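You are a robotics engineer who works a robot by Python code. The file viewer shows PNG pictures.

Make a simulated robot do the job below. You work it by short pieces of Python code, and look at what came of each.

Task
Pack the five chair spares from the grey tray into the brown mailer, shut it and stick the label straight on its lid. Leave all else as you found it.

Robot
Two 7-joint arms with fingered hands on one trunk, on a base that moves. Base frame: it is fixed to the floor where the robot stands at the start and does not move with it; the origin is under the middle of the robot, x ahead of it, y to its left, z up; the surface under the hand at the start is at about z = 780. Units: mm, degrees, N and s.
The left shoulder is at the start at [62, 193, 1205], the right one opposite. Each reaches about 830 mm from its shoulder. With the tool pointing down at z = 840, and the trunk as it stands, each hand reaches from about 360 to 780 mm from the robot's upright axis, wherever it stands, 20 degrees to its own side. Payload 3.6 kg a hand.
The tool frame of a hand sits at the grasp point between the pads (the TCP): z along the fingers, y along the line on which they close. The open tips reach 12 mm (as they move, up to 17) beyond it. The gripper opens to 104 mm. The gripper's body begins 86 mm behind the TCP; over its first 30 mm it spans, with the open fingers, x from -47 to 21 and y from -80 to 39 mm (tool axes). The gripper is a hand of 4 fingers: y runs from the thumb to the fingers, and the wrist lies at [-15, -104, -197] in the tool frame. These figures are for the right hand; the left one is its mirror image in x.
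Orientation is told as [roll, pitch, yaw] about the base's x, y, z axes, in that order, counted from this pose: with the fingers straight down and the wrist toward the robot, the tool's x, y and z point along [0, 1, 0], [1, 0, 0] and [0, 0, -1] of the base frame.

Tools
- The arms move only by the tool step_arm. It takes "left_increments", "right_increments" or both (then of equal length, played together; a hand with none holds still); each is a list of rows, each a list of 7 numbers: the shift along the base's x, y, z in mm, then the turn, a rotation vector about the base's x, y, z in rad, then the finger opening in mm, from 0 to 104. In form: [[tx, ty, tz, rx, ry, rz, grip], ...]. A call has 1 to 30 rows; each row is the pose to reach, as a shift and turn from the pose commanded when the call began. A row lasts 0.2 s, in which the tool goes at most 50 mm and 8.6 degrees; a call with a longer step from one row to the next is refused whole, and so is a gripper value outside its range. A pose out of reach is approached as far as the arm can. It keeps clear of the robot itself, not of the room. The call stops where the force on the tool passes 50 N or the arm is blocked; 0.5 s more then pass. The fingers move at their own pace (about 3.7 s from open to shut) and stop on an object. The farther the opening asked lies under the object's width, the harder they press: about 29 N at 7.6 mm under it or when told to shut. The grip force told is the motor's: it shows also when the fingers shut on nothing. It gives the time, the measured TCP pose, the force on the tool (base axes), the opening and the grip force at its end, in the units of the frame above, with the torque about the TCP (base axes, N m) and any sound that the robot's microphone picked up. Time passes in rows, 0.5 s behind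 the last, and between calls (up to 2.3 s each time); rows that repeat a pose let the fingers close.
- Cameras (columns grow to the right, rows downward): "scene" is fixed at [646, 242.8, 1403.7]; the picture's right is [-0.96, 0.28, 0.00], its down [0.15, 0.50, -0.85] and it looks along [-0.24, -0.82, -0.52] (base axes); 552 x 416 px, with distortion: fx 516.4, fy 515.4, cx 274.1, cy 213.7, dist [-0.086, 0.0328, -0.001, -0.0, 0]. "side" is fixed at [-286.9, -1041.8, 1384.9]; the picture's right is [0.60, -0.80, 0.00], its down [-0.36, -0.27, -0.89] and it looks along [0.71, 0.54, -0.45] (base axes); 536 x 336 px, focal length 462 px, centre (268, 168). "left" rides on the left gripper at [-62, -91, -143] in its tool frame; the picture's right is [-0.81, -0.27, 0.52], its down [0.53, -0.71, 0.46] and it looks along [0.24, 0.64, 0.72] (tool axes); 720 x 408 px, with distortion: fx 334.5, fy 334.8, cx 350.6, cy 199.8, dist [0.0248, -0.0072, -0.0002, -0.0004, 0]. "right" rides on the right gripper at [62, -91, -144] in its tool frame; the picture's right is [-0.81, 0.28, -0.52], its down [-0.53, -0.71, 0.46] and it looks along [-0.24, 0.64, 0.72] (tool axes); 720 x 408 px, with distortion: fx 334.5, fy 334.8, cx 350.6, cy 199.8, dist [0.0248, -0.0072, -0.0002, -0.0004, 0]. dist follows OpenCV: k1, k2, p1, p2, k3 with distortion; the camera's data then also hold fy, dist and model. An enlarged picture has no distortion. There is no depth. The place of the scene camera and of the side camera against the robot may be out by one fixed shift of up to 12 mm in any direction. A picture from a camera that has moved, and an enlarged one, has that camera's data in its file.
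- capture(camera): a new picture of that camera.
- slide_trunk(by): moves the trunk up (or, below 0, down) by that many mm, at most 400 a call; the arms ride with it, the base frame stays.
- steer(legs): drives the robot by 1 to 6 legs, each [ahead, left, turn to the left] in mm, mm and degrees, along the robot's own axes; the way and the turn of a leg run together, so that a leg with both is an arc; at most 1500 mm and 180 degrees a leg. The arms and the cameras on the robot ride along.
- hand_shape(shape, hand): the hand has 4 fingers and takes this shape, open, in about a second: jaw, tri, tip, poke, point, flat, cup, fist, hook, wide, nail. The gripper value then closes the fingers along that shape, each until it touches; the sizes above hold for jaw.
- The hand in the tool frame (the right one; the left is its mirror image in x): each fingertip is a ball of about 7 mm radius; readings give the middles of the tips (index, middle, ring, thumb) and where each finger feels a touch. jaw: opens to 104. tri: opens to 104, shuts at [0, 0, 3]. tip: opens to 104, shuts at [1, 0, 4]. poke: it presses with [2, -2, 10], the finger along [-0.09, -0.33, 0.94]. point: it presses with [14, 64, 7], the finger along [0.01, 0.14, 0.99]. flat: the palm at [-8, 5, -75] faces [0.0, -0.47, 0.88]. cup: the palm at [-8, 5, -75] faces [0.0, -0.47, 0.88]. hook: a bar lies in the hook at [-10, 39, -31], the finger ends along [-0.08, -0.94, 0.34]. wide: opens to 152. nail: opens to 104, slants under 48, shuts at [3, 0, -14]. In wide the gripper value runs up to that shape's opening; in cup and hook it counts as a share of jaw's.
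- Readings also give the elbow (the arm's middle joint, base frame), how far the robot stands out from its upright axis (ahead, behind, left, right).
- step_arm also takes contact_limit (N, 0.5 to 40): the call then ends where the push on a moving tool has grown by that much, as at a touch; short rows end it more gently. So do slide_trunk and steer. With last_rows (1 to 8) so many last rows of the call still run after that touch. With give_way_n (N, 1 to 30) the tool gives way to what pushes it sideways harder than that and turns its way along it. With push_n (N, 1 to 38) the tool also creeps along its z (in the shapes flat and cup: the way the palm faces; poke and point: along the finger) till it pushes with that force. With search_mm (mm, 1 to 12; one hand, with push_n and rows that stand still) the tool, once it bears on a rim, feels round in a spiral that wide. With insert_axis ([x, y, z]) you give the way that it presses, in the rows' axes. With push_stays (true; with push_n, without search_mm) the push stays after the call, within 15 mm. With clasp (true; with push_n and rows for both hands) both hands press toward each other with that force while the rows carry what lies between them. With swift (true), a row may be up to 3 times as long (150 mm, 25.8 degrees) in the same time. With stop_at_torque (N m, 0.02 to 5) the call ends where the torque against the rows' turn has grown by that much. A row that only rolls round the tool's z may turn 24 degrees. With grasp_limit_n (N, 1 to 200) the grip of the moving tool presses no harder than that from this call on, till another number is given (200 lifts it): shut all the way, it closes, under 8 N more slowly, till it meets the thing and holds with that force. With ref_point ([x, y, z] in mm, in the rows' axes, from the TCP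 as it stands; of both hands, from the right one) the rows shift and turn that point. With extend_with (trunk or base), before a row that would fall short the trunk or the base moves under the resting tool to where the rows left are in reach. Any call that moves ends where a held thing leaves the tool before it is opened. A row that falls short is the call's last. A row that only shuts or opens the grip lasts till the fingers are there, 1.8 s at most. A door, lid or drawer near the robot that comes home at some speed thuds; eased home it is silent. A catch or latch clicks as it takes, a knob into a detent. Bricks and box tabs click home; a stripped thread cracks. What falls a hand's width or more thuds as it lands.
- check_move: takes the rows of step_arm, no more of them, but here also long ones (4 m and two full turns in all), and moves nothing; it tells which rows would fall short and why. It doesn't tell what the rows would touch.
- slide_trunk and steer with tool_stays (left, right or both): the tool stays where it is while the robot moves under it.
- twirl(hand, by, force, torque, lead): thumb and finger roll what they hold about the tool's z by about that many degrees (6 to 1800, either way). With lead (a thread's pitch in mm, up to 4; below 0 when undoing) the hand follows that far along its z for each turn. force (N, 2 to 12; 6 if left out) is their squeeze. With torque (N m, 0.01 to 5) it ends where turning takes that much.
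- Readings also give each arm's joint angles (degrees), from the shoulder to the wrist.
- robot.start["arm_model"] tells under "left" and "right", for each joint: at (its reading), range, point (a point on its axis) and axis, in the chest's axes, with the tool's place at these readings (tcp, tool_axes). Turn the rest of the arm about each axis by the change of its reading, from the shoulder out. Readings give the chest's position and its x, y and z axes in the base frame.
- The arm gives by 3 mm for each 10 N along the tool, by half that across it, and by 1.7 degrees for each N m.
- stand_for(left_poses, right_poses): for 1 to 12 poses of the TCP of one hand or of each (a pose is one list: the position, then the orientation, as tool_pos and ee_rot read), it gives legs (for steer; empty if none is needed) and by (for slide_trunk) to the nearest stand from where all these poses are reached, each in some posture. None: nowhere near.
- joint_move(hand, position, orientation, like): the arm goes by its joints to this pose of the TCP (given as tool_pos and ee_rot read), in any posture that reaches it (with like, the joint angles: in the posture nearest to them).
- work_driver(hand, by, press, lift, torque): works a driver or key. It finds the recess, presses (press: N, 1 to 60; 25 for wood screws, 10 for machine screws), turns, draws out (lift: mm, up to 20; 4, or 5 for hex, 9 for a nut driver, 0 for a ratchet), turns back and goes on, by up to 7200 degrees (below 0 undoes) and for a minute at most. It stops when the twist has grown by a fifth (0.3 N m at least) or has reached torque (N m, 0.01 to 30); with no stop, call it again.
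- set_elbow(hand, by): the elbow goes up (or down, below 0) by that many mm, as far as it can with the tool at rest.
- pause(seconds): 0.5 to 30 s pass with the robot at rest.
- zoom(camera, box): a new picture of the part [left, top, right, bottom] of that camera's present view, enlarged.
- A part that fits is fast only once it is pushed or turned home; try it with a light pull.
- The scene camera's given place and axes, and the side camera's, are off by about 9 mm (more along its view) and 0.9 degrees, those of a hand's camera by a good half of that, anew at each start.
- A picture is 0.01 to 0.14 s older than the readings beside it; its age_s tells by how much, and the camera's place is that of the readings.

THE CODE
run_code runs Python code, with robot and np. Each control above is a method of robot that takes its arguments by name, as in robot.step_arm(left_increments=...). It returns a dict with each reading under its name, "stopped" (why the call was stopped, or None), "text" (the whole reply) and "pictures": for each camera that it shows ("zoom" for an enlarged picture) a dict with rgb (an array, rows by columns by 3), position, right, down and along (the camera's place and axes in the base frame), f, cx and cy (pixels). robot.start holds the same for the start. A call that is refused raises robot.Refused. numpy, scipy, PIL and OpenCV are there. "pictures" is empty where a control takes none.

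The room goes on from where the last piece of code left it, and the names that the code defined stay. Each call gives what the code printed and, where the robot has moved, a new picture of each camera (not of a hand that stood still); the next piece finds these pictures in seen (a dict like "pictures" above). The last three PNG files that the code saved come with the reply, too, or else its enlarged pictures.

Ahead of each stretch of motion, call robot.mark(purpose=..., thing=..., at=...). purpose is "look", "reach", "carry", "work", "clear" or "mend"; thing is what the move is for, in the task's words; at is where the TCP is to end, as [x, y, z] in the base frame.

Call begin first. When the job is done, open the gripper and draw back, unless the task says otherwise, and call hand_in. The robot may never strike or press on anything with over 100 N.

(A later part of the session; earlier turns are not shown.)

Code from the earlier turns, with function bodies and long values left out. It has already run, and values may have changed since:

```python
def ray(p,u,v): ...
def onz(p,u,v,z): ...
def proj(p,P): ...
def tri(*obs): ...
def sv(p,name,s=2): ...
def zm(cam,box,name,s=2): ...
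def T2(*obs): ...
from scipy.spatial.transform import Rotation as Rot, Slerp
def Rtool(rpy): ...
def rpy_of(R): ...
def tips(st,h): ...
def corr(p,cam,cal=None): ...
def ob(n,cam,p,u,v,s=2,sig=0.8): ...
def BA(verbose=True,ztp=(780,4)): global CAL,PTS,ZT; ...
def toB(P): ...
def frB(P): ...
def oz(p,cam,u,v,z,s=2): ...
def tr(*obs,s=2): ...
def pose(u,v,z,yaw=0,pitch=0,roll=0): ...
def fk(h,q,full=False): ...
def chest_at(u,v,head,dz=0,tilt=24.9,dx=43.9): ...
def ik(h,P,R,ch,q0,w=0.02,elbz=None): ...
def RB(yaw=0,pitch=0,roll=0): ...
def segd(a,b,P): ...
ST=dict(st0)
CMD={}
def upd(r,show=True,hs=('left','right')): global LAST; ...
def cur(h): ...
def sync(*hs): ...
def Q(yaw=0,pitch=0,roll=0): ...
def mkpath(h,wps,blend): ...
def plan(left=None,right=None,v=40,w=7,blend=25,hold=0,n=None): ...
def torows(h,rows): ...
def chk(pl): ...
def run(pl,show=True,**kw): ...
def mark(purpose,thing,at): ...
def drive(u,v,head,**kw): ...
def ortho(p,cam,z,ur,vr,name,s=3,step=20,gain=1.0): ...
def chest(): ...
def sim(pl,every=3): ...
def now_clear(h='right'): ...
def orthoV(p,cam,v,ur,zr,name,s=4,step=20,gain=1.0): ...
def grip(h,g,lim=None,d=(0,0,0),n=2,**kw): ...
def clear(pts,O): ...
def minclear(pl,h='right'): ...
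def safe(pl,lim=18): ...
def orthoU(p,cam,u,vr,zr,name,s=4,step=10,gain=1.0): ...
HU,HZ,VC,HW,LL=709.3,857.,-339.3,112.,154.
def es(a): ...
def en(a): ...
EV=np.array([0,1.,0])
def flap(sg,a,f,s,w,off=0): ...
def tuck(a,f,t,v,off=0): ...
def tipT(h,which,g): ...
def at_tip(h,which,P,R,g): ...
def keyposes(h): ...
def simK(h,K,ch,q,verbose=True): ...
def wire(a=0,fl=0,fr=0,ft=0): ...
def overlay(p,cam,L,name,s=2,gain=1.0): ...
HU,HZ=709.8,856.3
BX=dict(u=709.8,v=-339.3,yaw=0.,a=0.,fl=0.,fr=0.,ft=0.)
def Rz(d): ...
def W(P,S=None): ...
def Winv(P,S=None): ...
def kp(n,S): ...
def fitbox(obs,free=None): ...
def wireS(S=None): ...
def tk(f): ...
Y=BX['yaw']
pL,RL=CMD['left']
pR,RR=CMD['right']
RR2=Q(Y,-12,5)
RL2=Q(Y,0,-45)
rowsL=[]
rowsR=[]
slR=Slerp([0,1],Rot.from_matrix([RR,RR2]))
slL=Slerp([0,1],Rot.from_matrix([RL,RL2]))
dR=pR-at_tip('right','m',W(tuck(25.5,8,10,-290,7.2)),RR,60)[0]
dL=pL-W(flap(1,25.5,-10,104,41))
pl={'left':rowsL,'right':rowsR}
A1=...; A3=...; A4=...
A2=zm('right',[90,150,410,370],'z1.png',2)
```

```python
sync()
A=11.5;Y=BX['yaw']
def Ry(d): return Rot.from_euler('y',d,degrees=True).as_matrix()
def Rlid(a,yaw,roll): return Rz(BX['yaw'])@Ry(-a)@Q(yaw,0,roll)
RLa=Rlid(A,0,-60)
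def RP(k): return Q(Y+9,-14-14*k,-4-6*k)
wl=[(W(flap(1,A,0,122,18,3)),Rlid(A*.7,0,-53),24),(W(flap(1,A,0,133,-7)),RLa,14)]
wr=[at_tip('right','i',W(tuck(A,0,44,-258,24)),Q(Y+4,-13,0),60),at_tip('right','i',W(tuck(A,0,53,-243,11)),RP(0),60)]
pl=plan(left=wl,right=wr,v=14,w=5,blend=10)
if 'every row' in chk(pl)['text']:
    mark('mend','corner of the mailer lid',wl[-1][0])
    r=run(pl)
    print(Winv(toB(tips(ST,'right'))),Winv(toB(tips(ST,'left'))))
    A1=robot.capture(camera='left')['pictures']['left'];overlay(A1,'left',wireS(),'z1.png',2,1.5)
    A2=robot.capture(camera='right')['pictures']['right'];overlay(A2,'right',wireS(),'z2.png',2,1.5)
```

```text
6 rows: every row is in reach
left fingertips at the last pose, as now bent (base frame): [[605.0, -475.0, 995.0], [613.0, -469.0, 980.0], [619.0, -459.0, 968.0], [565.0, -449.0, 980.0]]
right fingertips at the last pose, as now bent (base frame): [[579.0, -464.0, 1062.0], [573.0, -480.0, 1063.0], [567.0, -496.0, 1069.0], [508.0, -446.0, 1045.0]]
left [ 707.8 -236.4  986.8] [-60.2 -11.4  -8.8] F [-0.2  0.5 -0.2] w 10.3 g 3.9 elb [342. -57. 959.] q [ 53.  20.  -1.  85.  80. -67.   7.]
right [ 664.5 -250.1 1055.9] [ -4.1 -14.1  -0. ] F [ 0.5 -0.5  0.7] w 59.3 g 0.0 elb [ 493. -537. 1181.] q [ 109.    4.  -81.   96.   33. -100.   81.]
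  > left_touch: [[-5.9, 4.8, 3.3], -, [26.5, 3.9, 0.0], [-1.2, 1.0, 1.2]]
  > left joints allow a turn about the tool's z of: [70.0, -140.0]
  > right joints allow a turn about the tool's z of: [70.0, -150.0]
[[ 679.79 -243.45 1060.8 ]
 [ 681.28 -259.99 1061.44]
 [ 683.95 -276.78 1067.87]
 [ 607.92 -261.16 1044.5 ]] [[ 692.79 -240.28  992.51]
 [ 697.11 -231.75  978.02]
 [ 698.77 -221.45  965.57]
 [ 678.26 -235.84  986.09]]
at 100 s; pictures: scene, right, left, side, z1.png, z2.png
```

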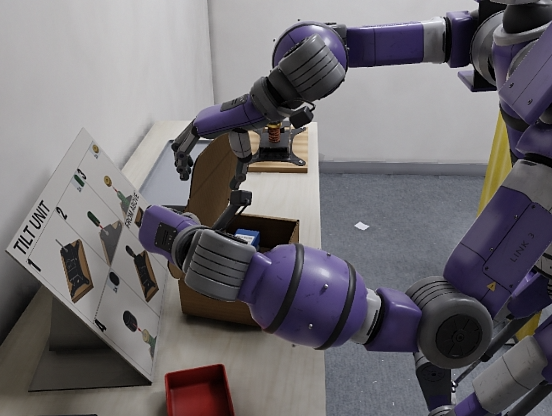

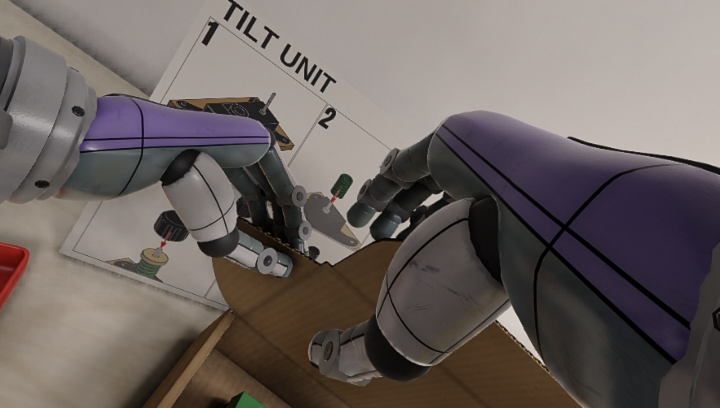

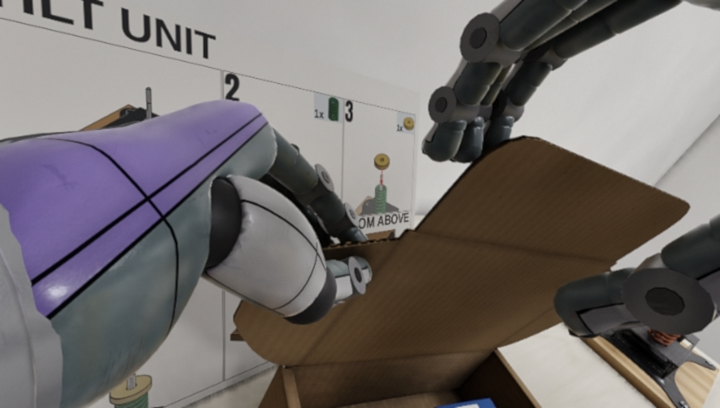

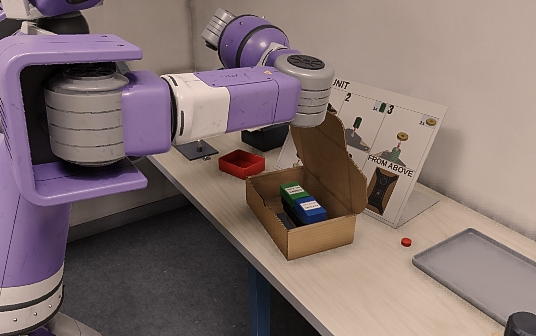

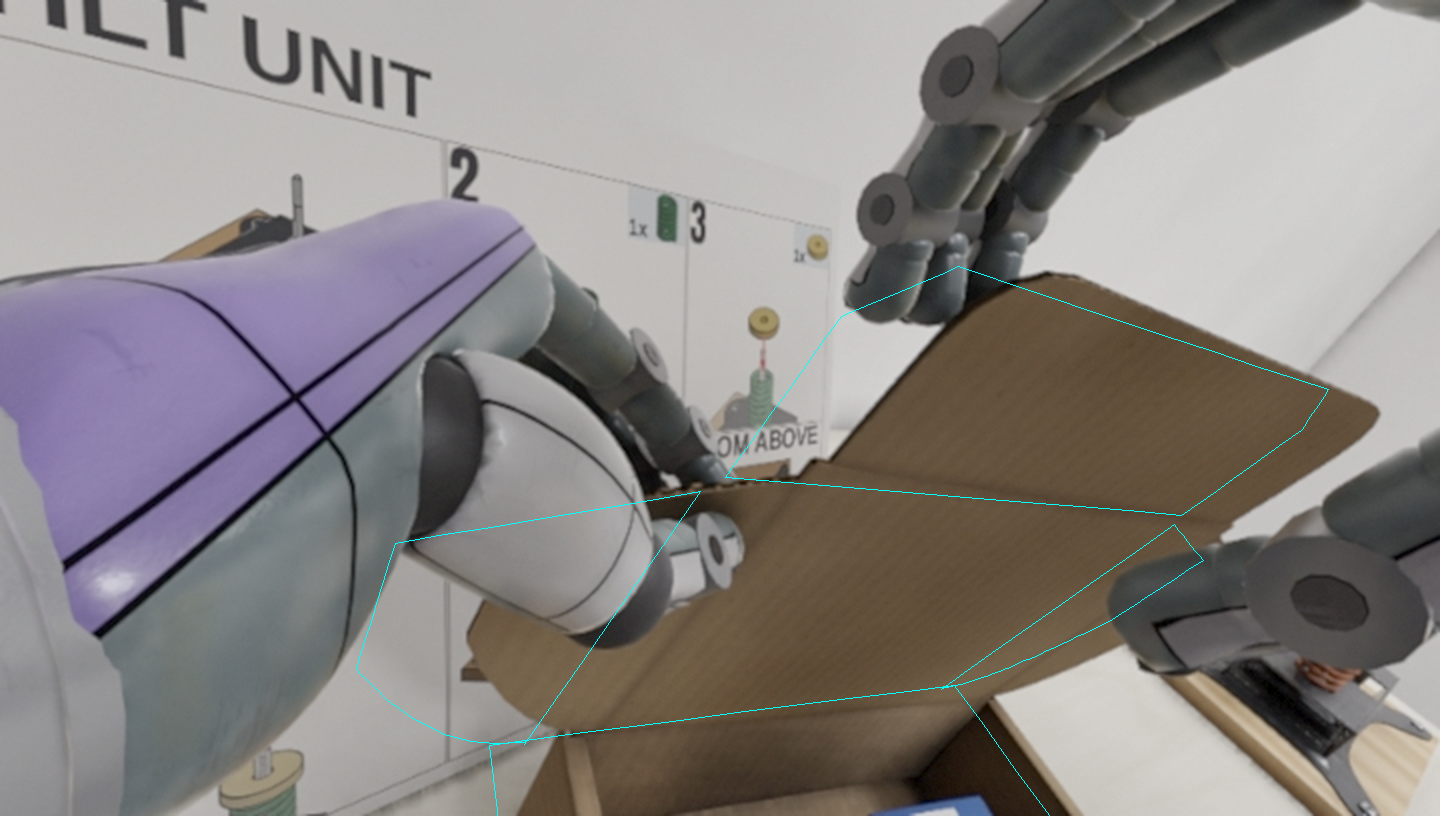

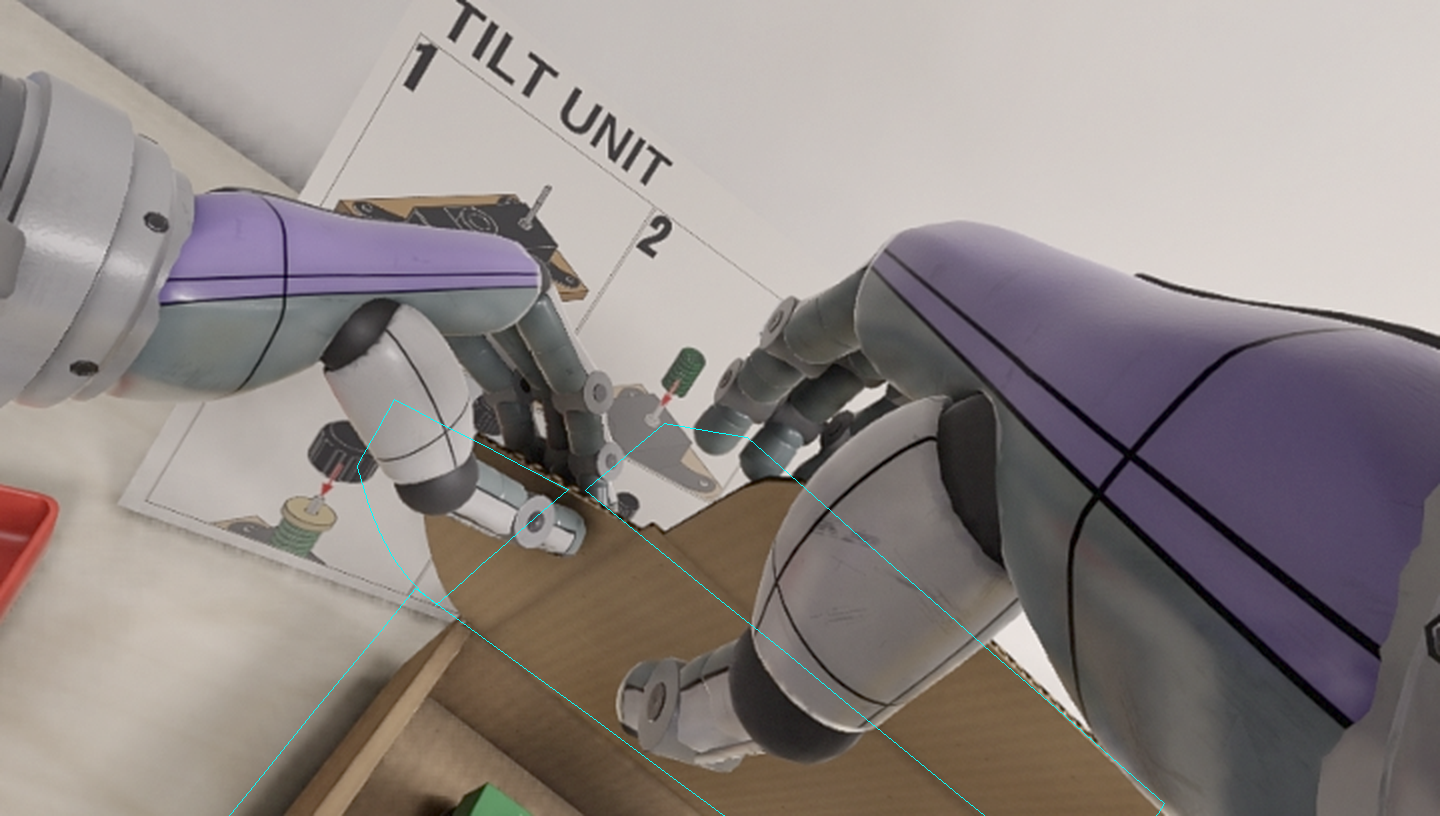

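```python
A3=zm('side',[225,140,385,265],'z2.png',2)
A4=zm('scene',[150,110,310,340],'z3.png',2)
print(ST['left_fingertips'])
```

```text
[[-6.2, 9.6, 3.0], [11.1, 11.0, 3.1], [27.1, 10.2, 0.4], [-1.0, -5.9, 0.8]]
at 100 s; pictures: z2.png, z3.png
```

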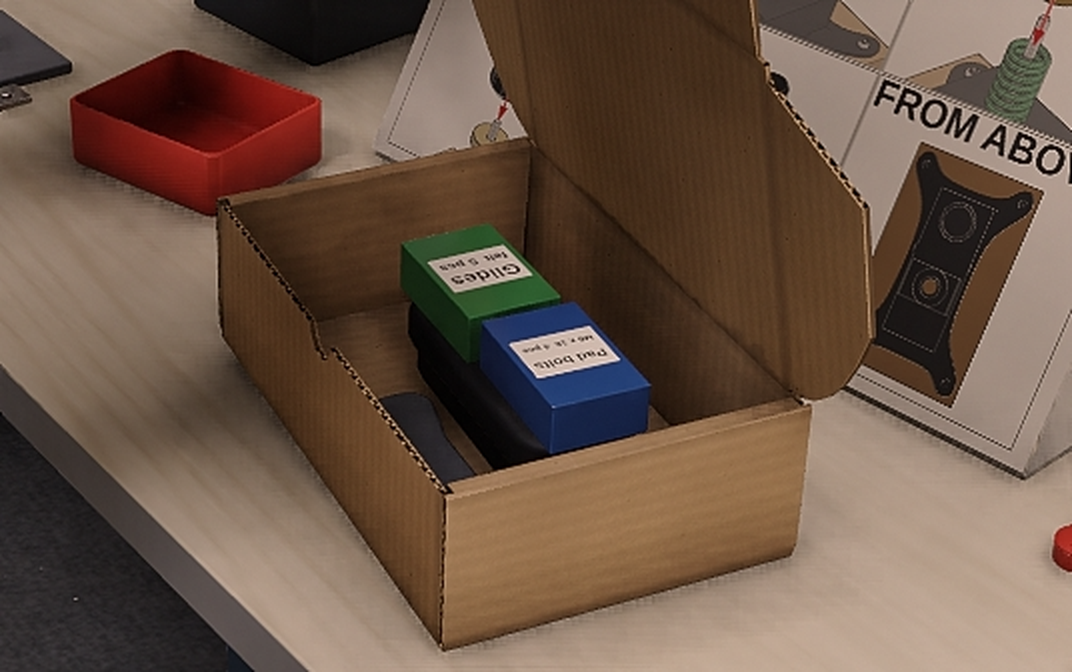

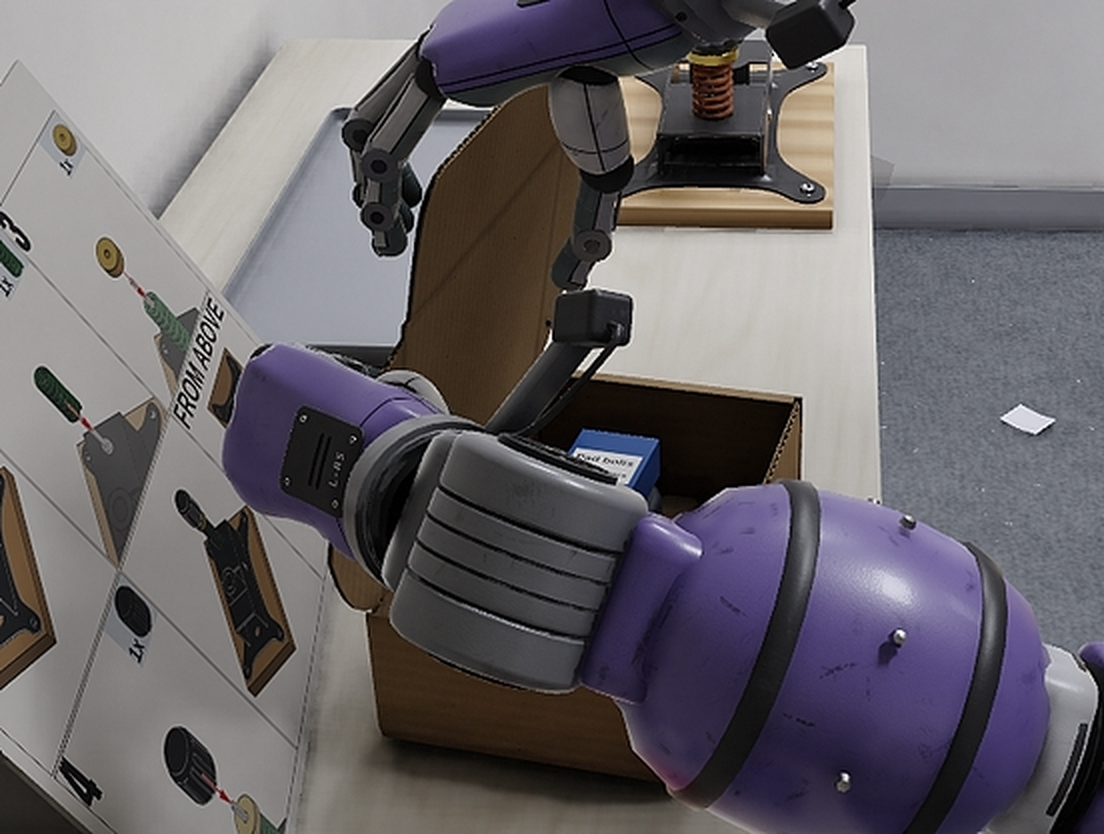

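```python
fitbox([(A3,'side',2,dict(FLT=(217,199),FLB=(221,339),FRT=(448,494),FRB=(444,651),BRT=(811,404),BRB=(795,554),kneeR=(874,337),tipR=(866,207),lidR=(768,62),BLT=(527,139))),
        (A1,'left',2,dict(lidL=(812,459),BLT=(558,736))),(A2,'right',2,dict(lidL=(654,525),BLT=(459,619))),
        (A4,'scene',2,dict(BLT=(365,614),BLB=(380,734),FRT=(802,397)))],free=['u','v','yaw','a','fr'])
print(Winv(toB(tips(ST,'right'))),Winv(toB(tips(ST,'left'))))
def lidco(P,a=None):
    a=BX['a'] if a is None else a;d=Winv(P)-[HU,VC,HZ];return np.stack([d@es(a),d@EV,d@en(a)],-1)
print(lidco(toB(tips(ST,'left'))),lidco(toB(tips(ST,'right'))))
overlay(A1,'left',wireS(),'z2.png',2,1.5)
```

```text
{'u': 708.4, 'v': -368.6, 'yaw': -11.1, 'a': 8.8, 'fl': 0, 'fr': 0.3, 'ft': 0}
{'side:FLT': 6.2, 'side:FLB': 4.9, 'side:FRT': 1.5, 'side:FRB': 0.7, 'side:BRT': 1.7, 'side:BRB': 2.3, 'side:kneeR': 2.9, 'side:tipR': 2.8, 'side:lidR': 1.6, 'side:BLT': 6.6, 'left:lidL': 6.8, 'left:BLT': 0.5, 'right:lidL': 5.8, 'right:BLT': 0.3, 'scene:BLT': 4.3, 'scene:BLB': 2.6, 'scene:FRT': 0.5}
[[ 679.81 -218.64 1060.8 ]
 [ 681.91 -235.12 1061.44]
 [ 685.19 -251.8  1067.87]
 [ 608.64 -238.98 1044.5 ]] [[ 692.69 -214.99  992.51]
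 [ 696.69 -206.31  978.02]
 [ 697.97 -195.96  965.57]
 [ 678.   -211.09  986.09]]
[[137.22 124.31  -4.05]
 [122.29 132.99  -5.77]
 [109.79 143.34  -5.12]
 [133.14 128.21  11.45]] [[206.68 120.66  -1.83]
 [206.99 104.18  -4.  ]
 [212.84  87.5   -8.23]
 [201.52 100.32  71.01]]
at 100 s; pictures: z2.png
```

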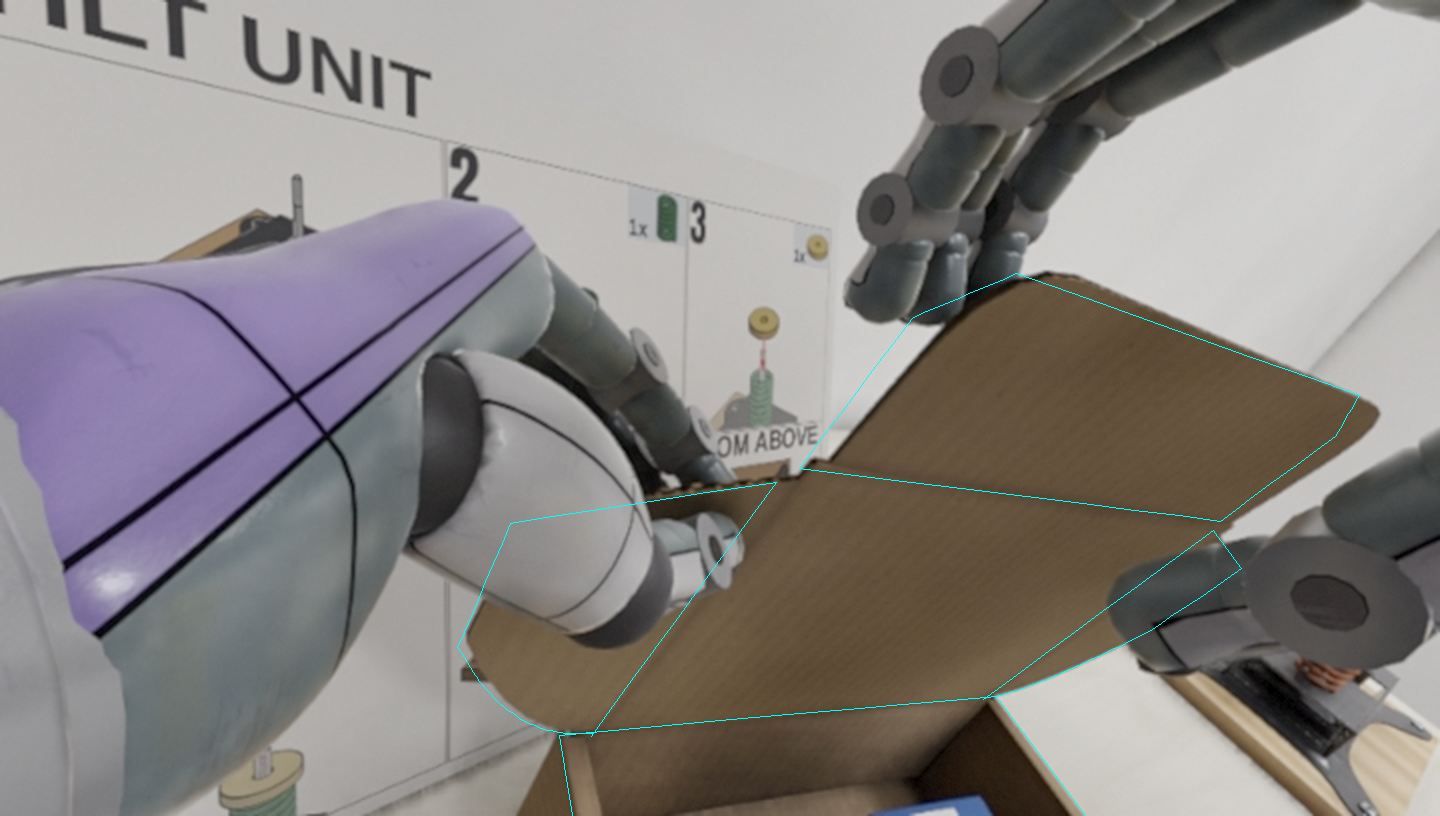

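```python
BX.update(z=0.,rx=0.,ry=0.)
def Rb(S): return Rz(S['yaw'])@Rot.from_euler('xy',[S['rx'],S['ry']],degrees=True).as_matrix()
def W(P,S=None):
    S=S or BX;return (np.array(P,float)-[HU,VC,783])@Rb(S).T+[S['u'],S['v'],783+S['z']]
def Winv(P,S=None):
    S=S or BX;return (np.array(P,float)-[S['u'],S['v'],783+S['z']])@Rb(S)+[HU,VC,783]
fitbox([(A3,'side',2,dict(FLT=(217,199),FLB=(221,339),FRT=(448,494),FRB=(444,651),BRT=(811,404),BRB=(795,554),kneeR=(874,337),tipR=(866,207),lidR=(768,62),BLT=(527,139))),
        (A1,'left',2,dict(lidL=(812,459),BLT=(558,736))),(A2,'right',2,dict(lidL=(654,525),BLT=(459,619))),
        (A4,'scene',2,dict(BLT=(365,614),BLB=(380,734),FRT=(802,397)))],free=['u','v','yaw','a','fr','z','rx','ry'])
print([kp(n,BX)[2].round(1) for n in('FLB','BLB','FRB','BRB')])
print(lidco(toB(tips(ST,'left'))),lidco(toB(tips(ST,'right'))))
```

```text
{'u': 708.1, 'v': -365.0, 'yaw': -10.3, 'a': 9.5, 'fl': 0, 'fr': 0.8, 'ft': 0, 'z': 3.0, 'rx': 1.5, 'ry': 0.0}
{'side:FLT': 0.8, 'side:FLB': 1.6, 'side:FRT': 1.7, 'side:FRB': 0.1, 'side:BRT': 1.0, 'side:BRB': 0.1, 'side:kneeR': 1.2, 'side:tipR': 0.2, 'side:lidR': 0.2, 'side:BLT': 1.0, 'left:lidL': 0.5, 'left:BLT': 1.9, 'right:lidL': 1.4, 'right:BLT': 1.4, 'scene:BLT': 1.9, 'scene:BLB': 1.3, 'scene:FRT': 0.1}
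[np.float64(789.3), np.float64(789.3), np.float64(782.7), np.float64(782.7)]
[[130.57 126.41  -7.08]
 [115.39 134.64  -8.73]
 [102.6  144.65  -8.04]
 [126.55 130.34   8.43]] [[200.13 124.74  -5.55]
 [200.88 108.26  -7.58]
 [207.16  91.71 -11.72]
 [196.29 104.95  67.51]]
at 100 s; pictures: none, as the robot has not moved
```

```python
sync()
loc=Winv(CMD['left'][0]);BX.update(z=0.,rx=0.,ry=0.)
pdown=W(loc);print(pdown-CMD['left'][0])
A=10.5;Y=BX['yaw'];RLa=Rlid(A,0,-60)
mark('mend','corner of the mailer lid',W(flap(1,A,0,133,-7)))
p0,R0l=CMD['left']
r=run({'left':[((p0+pdown)/2,R0l,14.),(pdown,R0l,14.),(pdown,R0l,14.),(pdown,R0l,30.)]})
if r['left_gripper_width']>24:
    sync()
    pl=plan(left=[(W(flap(1,A,0,133,-7)),RLa,30)],right=[at_tip('right','i',W(tuck(A,0,53,-243,14)),RP(0),60)],v=12,w=5)
    r=run(pl)
    BX['a']=A
    print(lidco(toB(tips(ST,'left'))),lidco(toB(tips(ST,'right'))))
    A1=robot.capture(camera='left')['pictures']['left'];overlay(A1,'left',wireS(),'z1.png',2,1.5)
    A2=robot.capture(camera='right')['pictures']['right'];overlay(A2,'right',wireS(),'z2.png',2,1.5)
    A3=zm('side',[225,140,385,265],'z3.png',2);overlay(A3,'side',wireS(),'z3.png')
```

```text
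[ 0.89  5.19 -6.39]
left [ 708.6 -231.5  981.3] [-60.3 -11.5  -8.8] F [-1.1 -0.2 -0.2] w 13.3 g 0.0 elb [342. -57. 956.] q [ 52.  20.  -1.  84.  80. -67.   5.]
  > left joints allow a turn about the tool's z of: [70.0, -140.0]
  > stopped in row 3 (left hand): the held thing left the tool; the commanded pose is now the measured one
STOPPED stopped in row 3 (left hand): the held thing left the tool; the commanded pose is now the measured one
at 101 s; pictures: scene, left, side
```

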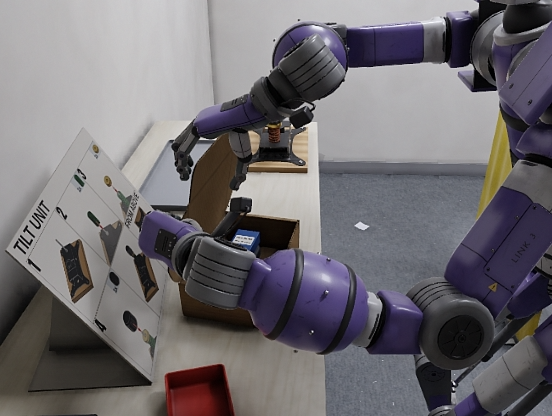

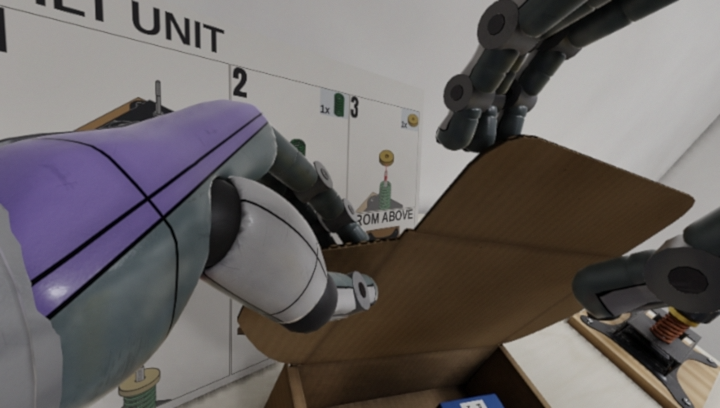

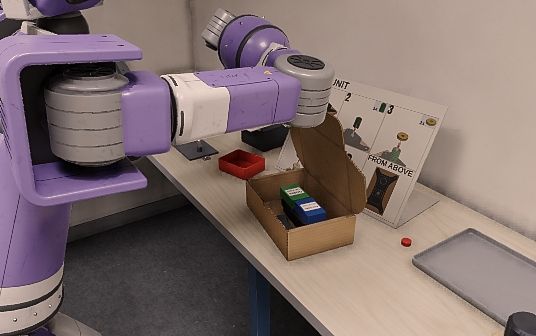

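```python
sync()
pl=plan(left=[(W(flap(1,A,0,133,-7)),RLa,28)],right=[at_tip('right','i',W(tuck(A,0,53,-243,14)),RP(0),60)],v=12,w=5)
pl={'left':[CMD['left']+(28.,)]*2+pl['left'],'right':[CMD['right']+(60.,)]*2+pl['right']}
r=run(pl)
BX['a']=A
print(lidco(toB(tips(ST,'left'))),lidco(toB(tips(ST,'right'))))
A1=robot.capture(camera='left')['pictures']['left'];overlay(A1,'left',wireS(),'z1.png',2,1.5)
A2=robot.capture(camera='right')['pictures']['right'];overlay(A2,'right',wireS(),'z2.png',2,1.5)
A3=zm('side',[225,140,385,265],'z3.png',2);overlay(A3,'side',wireS(),'z3.png')
```

```text
left [ 702.3 -255.9  986.9] [-59.8 -10.6 -10.1] F [0.6 1.5 0.1] w 27.4 g 0.0 elb [344. -63. 959.] q [ 53.  19.  -3.  87.  78. -67.   9.]
right [ 664.5 -271.4 1057.9] [ -4.1 -14.2  -1. ] F [-0.   0.1  0.6] w 59.3 g 0.0 elb [ 491. -553. 1176.] q [ 109.    7.  -80.   99.   33. -101.   81.]
  > left joints allow a turn about the tool's z of: [70.0, -140.0]
  > right joints allow a turn about the tool's z of: [80.0, -160.0]
[[137.02 100.05 -20.28]
 [121.02 108.34 -19.88]
 [109.11 119.68 -21.25]
 [131.19 103.69  23.72]] [[207.37  95.98 -14.65]
 [207.7   79.44 -16.36]
 [213.52  62.67 -20.26]
 [204.28  77.74  58.86]]
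at 103 s; pictures: scene, right, left, side, z1.png, z2.png, z3.png
```

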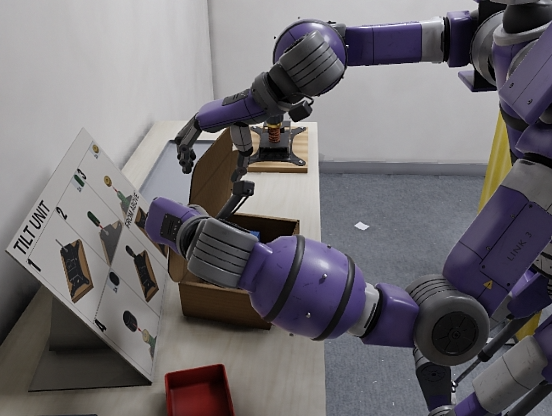

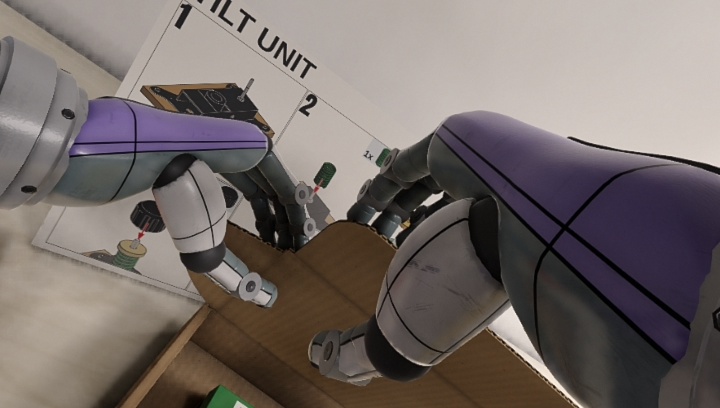

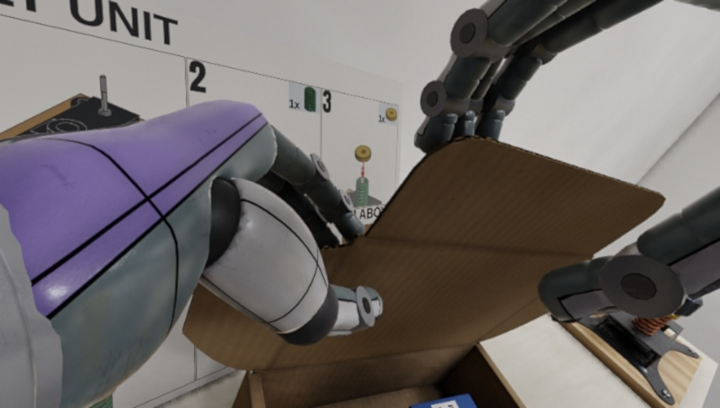

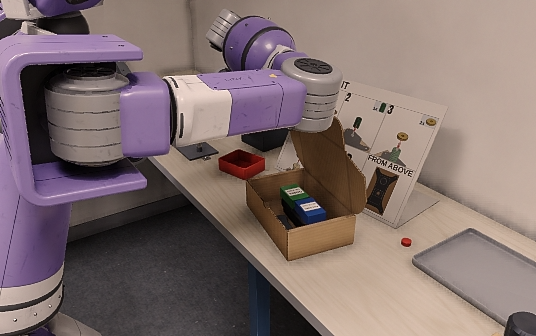

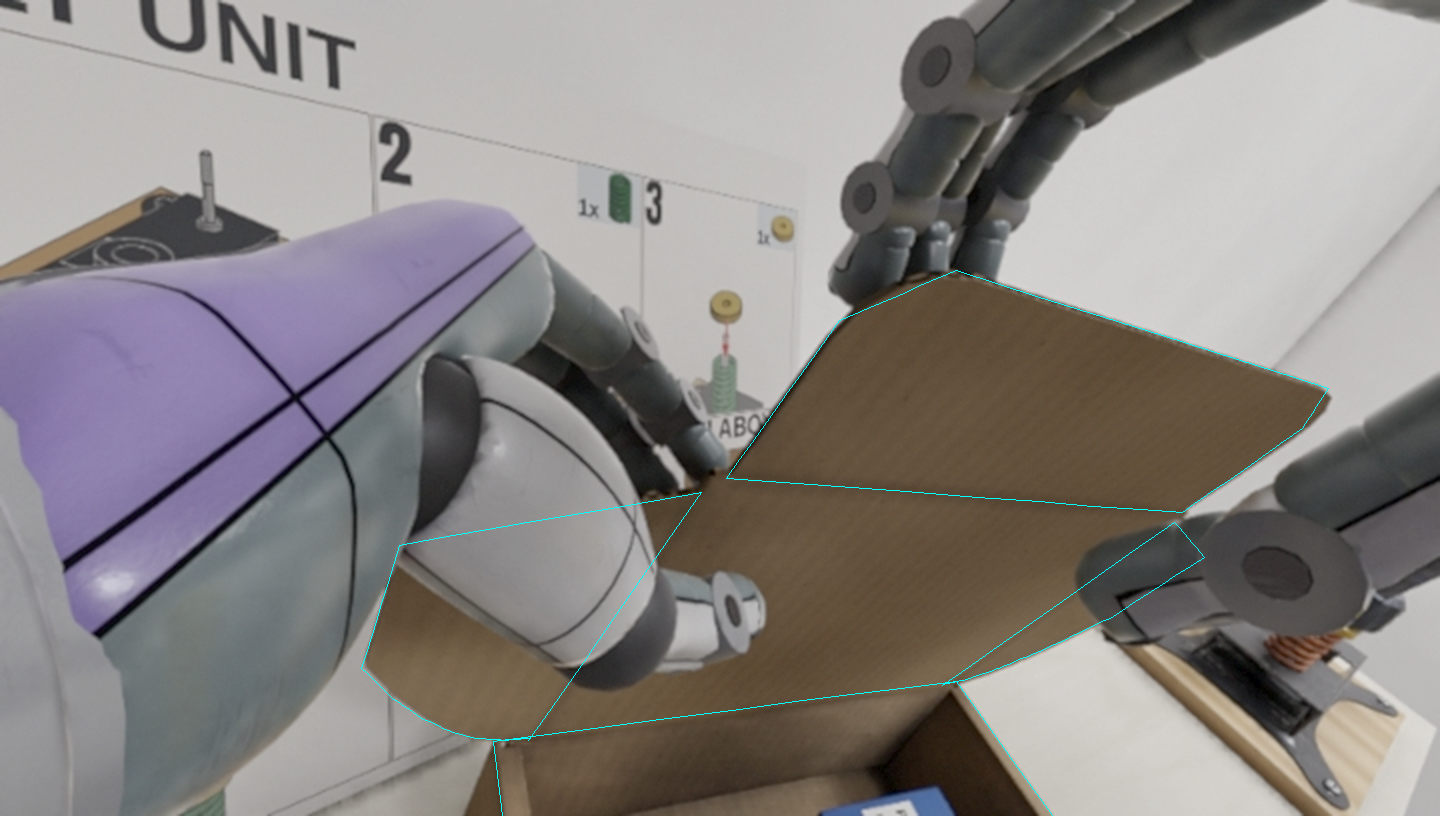

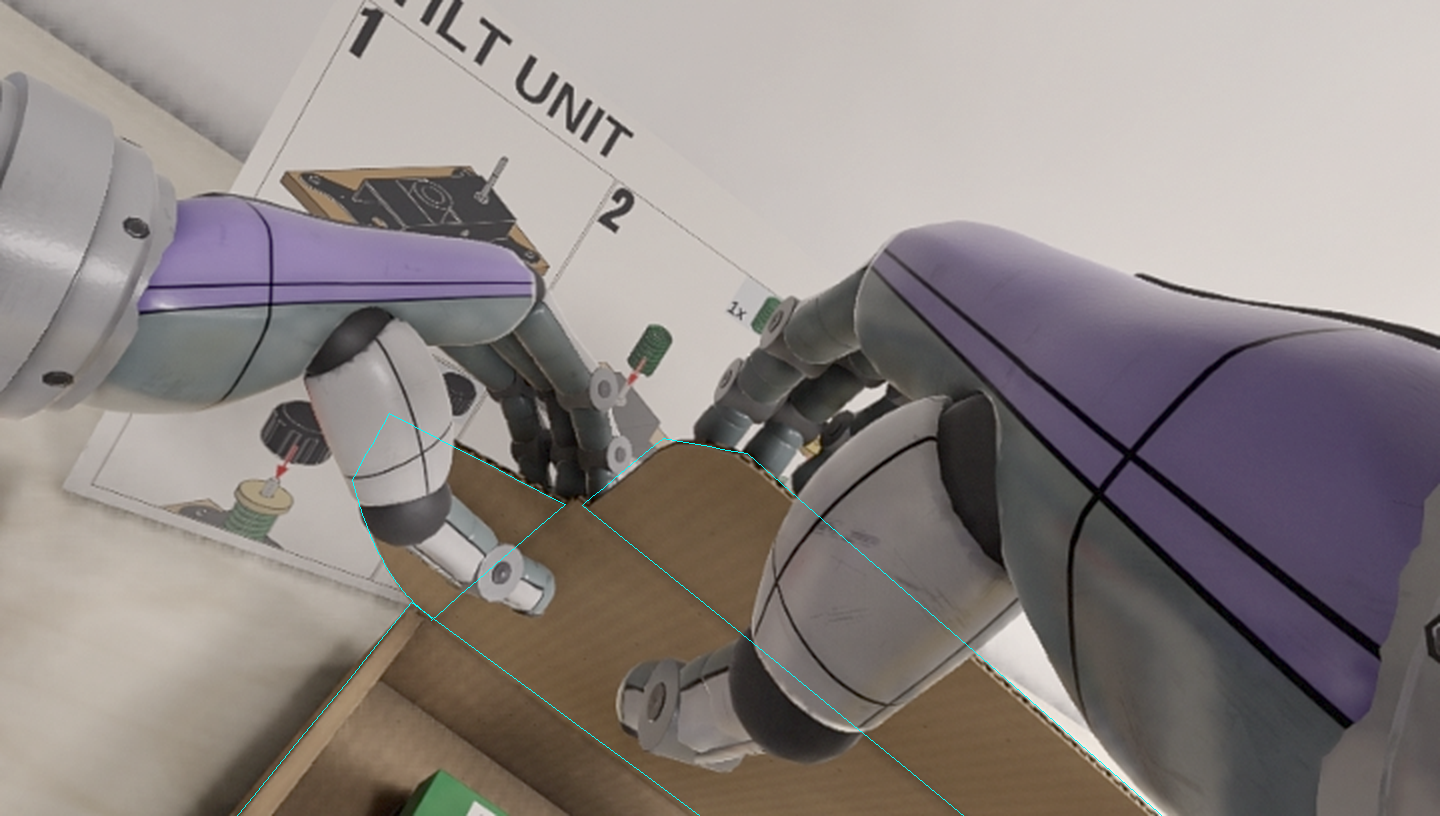

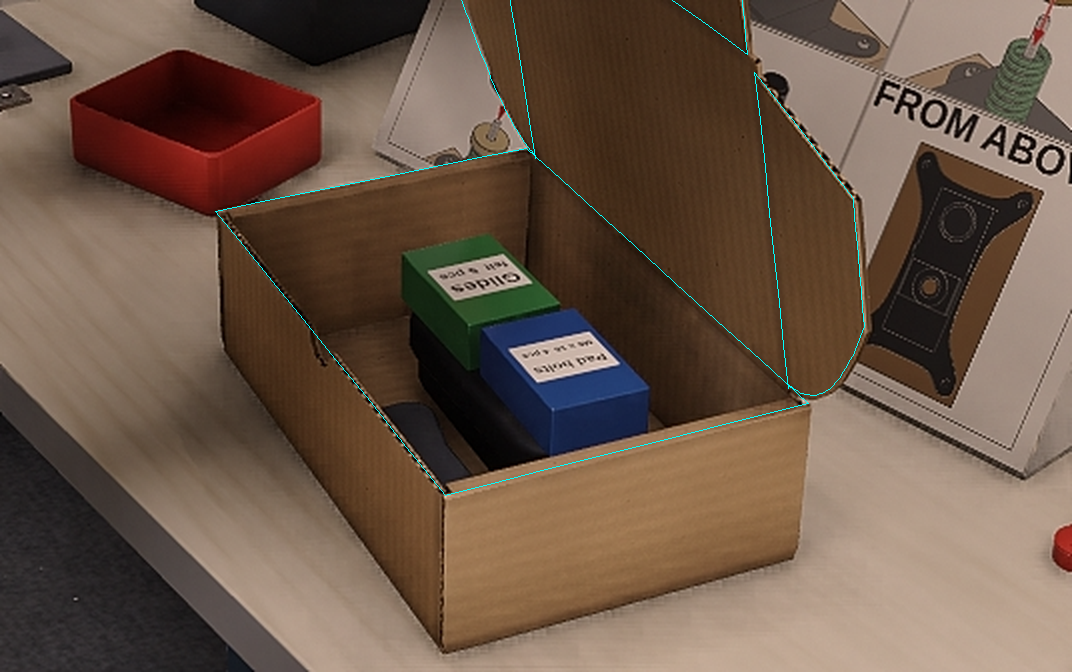

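```python
sync()
VP=-241.5
def al(f): return float(np.interp(f,[0,12,45,85,120],[10.5,16.5,16.5,12,11]))
def tkR(f): 
    k=f/105;return at_tip('right','i',W(tuck(al(f)+np.interp(f,[0,12,45,85],[0,1.2,1.2,0]),f,54-9*k,VP,np.interp(f,[0,12],[7.5,5]))),RP(k),60)
def tkL(f): return (W(flap(1,al(f),0,133,-8.5)),Rlid(al(f),0,-60),0.)
mark('work','tuck flap of the mailer lid',tkR(100)[0])
r=run({'left':[tkL(0)]*7},grasp_limit_n=18);print(r['left_fingertips'])
if r['left_grasp_force']>8 and not r['stopped']:
    sync()
    fs=[0,4,9,16,25,34,42,47,47,47]
    r=run({'left':[tkL(f) for f in fs],'right':[tkR(f) for f in fs]})
    BX.update(a=17.5,ft=47);print(lidco(toB(tips(ST,'left'))),lidco(toB(tips(ST,'right'))),r['left_moment'])
    A1=robot.capture(camera='left')['pictures']['left'];overlay(A1,'left',wireS(),'z1.png',2,1.5)
    A3=zm('side',[225,100,385,265],'z3.png',2);overlay(A3,'side',wireS(),'z3.png')
```

```text
left [ 702.8 -257.3  987.7] [-59.9 -10.2 -10.7] F [ 0.6  0.9 -0.2] w 0.3 g 18.4 elb [344. -62. 962.] q [ 53.  19.  -4.  87.  78. -67.   9.]
  > left_mean force: [0.3, 0.04, 0.04]
  > left_touch: [[-9.1, -1.2, 3.4], [9.8, -0.5, 3.4], [27.9, -1.6, 0.8], [-1.1, -4.6, 3.0]]
  > right_mean force: [-0.1, -0.13, 0.12]
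  > left joints allow a turn about the tool's z of: [70.0, -140.0]
[[-9.2, 2.8, 3.0], [9.9, 3.4, 2.7], [28.0, 3.8, 0.5], [-0.6, -9.3, 3.4]]
left [ 686.5 -259.4  981.6] [-60.2 -16.8 -10.5] F [-4.9 -0.8  0.4] w 0.0 g 17.8 elb [323. -64. 945.] q [ 48.  18.  -1.  91.  81. -64.   2.]
right [ 599.6 -257.3 1022.5] [ -6.4 -20.7  -1.3] F [4.  1.6 4.6] w 59.3 g 0.1 elb [ 491. -532. 1188.] q [ 112.    2.  -94.  110.   31. -110.   99.]
  > left_mean force: [-5.25, 2.18, -0.21]
  > left_touch: [[-4.8, -3.1, 3.2], [10.9, -1.5, 4.0], [28.6, 0.6, 0.9], [0.3, -5.8, 2.9]]
  > right_mean force: [3.75, -0.74, 4.65]
  > right_touch: [[7.3, 33.1, 7.2], [-10.0, 30.0, 8.0], -, -]
  > left joints allow a turn about the tool's z of: [80.0, -160.0]
  > right joints allow a turn about the tool's z of: [70.0, -220.0]
[[134.14  94.45  -1.91]
 [121.59 102.53  -2.7 ]
 [107.37 112.93  -3.77]
 [130.38  96.51  10.92]] [[194.25  97.72  33.5 ]
 [195.52  80.52  33.27]
 [201.17  64.49  28.32]
 [191.89  80.42 107.26]] [-0.09, -0.14, -0.1]
at 108 s; pictures: scene, right, left, side, z1.png, z3.png
```

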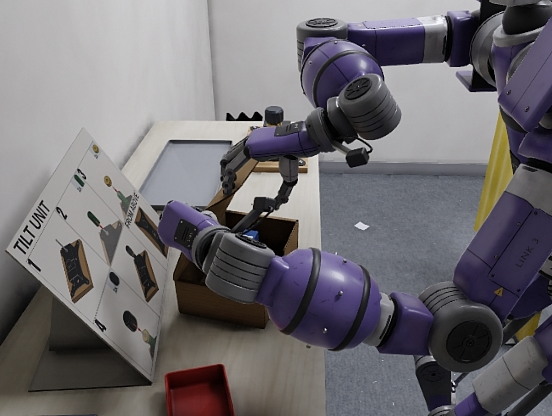

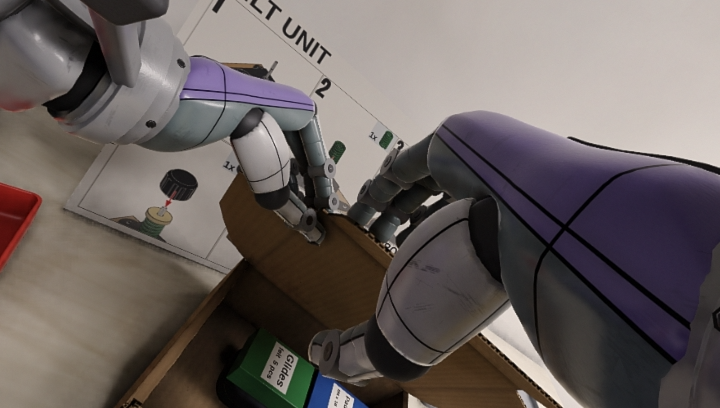

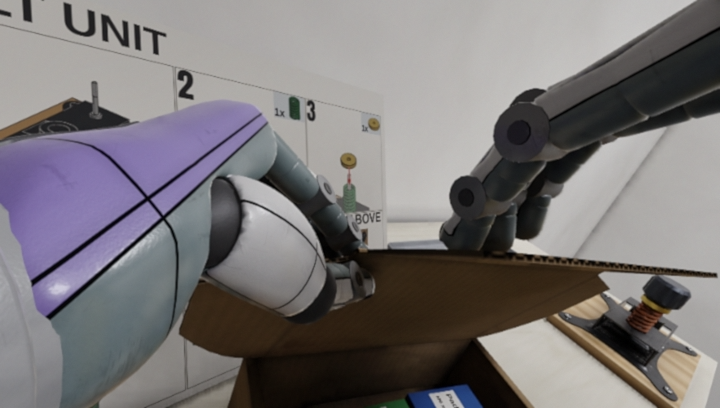

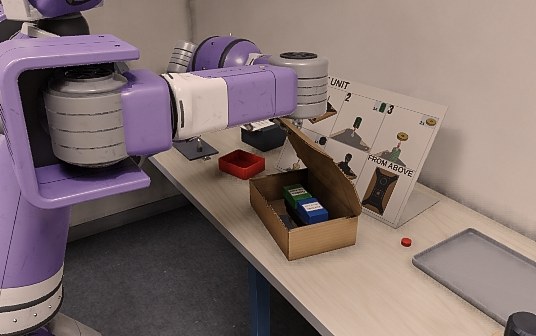

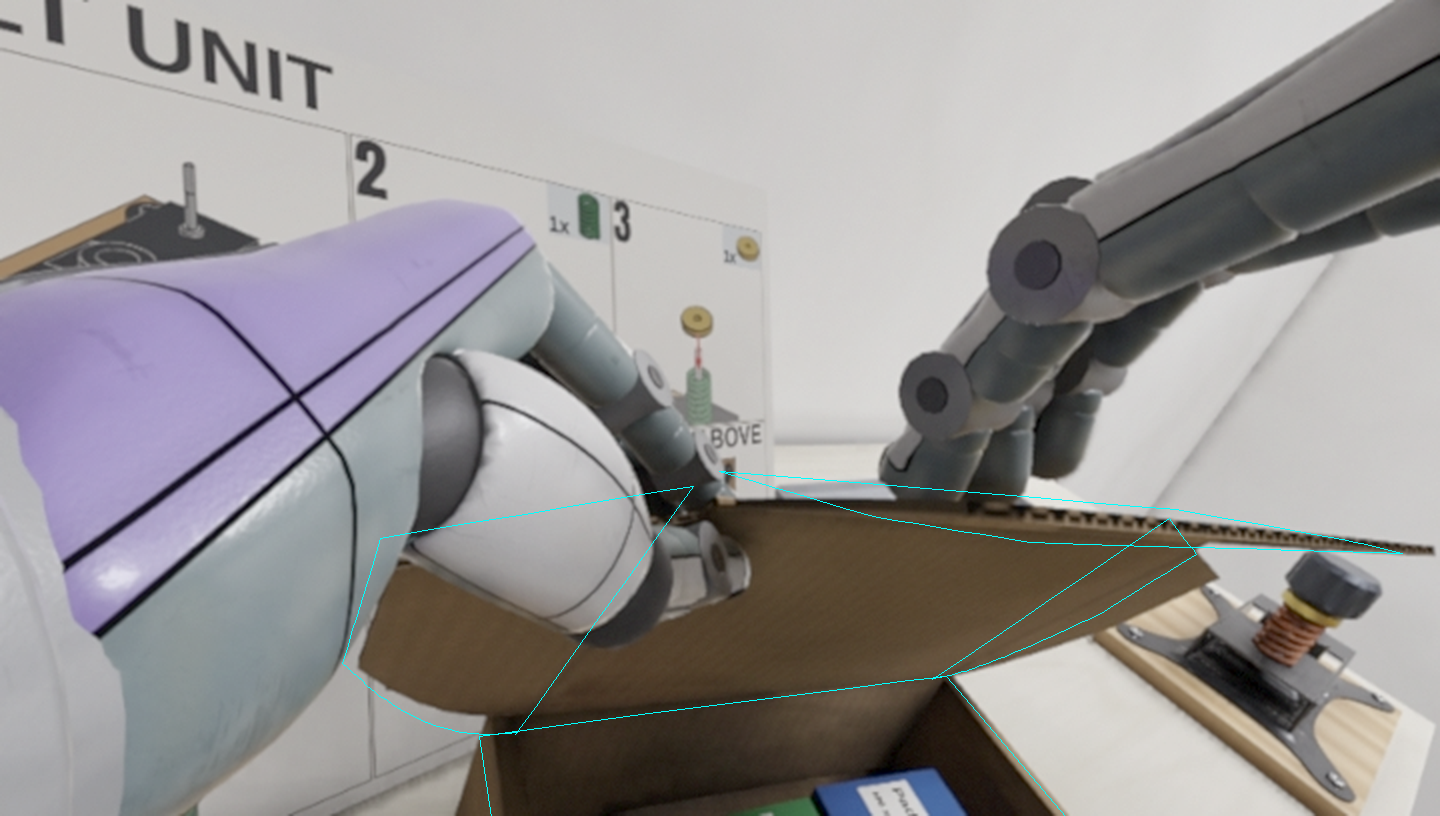

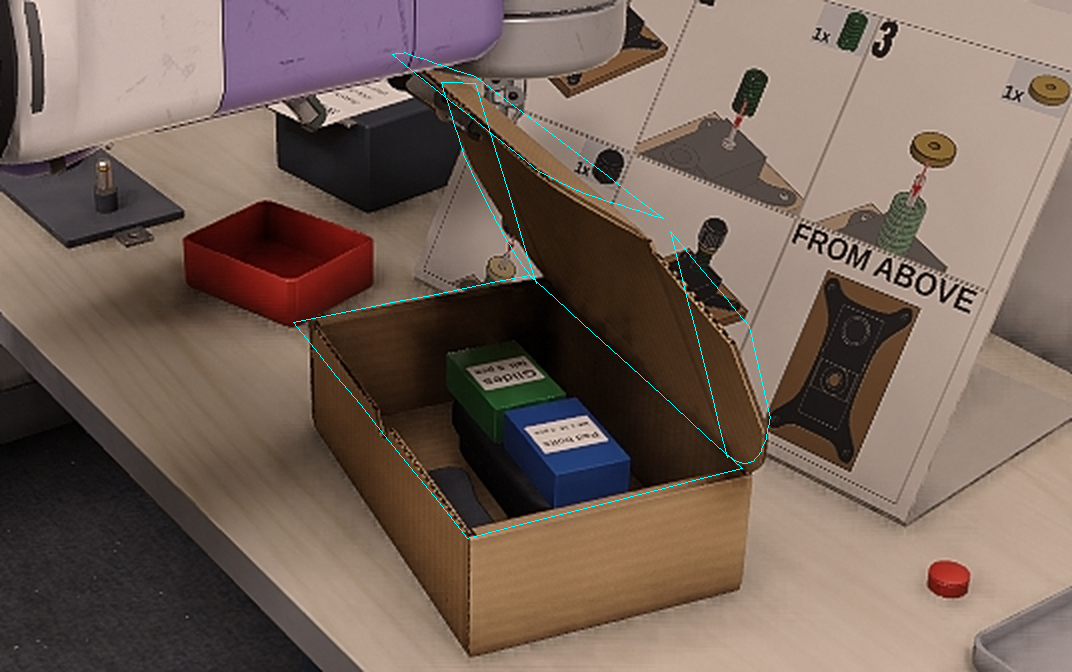

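```python
fitbox([(A3,'side',2,dict(FLT=(309,321),FLB=(313,425),FRT=(471,539),FRB=(469,656),BRT=(751,473),BRB=(740,587),kneeR=(766,428),tipR=(738,347),lidR=(663,257))),
        (A1,'left',2,dict(BLT=(487,716),tipR=(1217,577),kneeL=(359,667),tktR=(1428,549),BRT=(952,676)))],free=['u','v','yaw','a','ft'])
print(lidco(toB(tips(ST,'left'))),lidco(toB(tips(ST,'right'))))
```

```text
{'u': 711.9, 'v': -371.1, 'yaw': -11.8, 'a': 22.4, 'fl': 0, 'fr': 0.8, 'ft': 32.5, 'z': 0.0, 'rx': 0.0, 'ry': 0.0}
{'side:FLT': 1.0, 'side:FLB': 1.7, 'side:FRT': 0.6, 'side:FRB': 0.7, 'side:BRT': 0.1, 'side:BRB': 0.1, 'side:kneeR': 0.2, 'side:tipR': 3.0, 'side:lidR': 11.1, 'left:BLT': 1.9, 'left:tipR': 1.6, 'left:kneeL': 4.0, 'left:tktR': 2.0, 'left:BRT': 2.0}
[[136.36  98.61  -6.38]
 [123.86 106.81  -5.89]
 [109.71 117.35  -5.49]
 [133.72 100.38   6.78]] [[199.28 100.49  23.86]
 [200.36  83.3   23.1 ]
 [205.4   67.36  17.28]
 [203.02  81.34  97.1 ]]
at 108 s; pictures: none, as the robot has not moved
```

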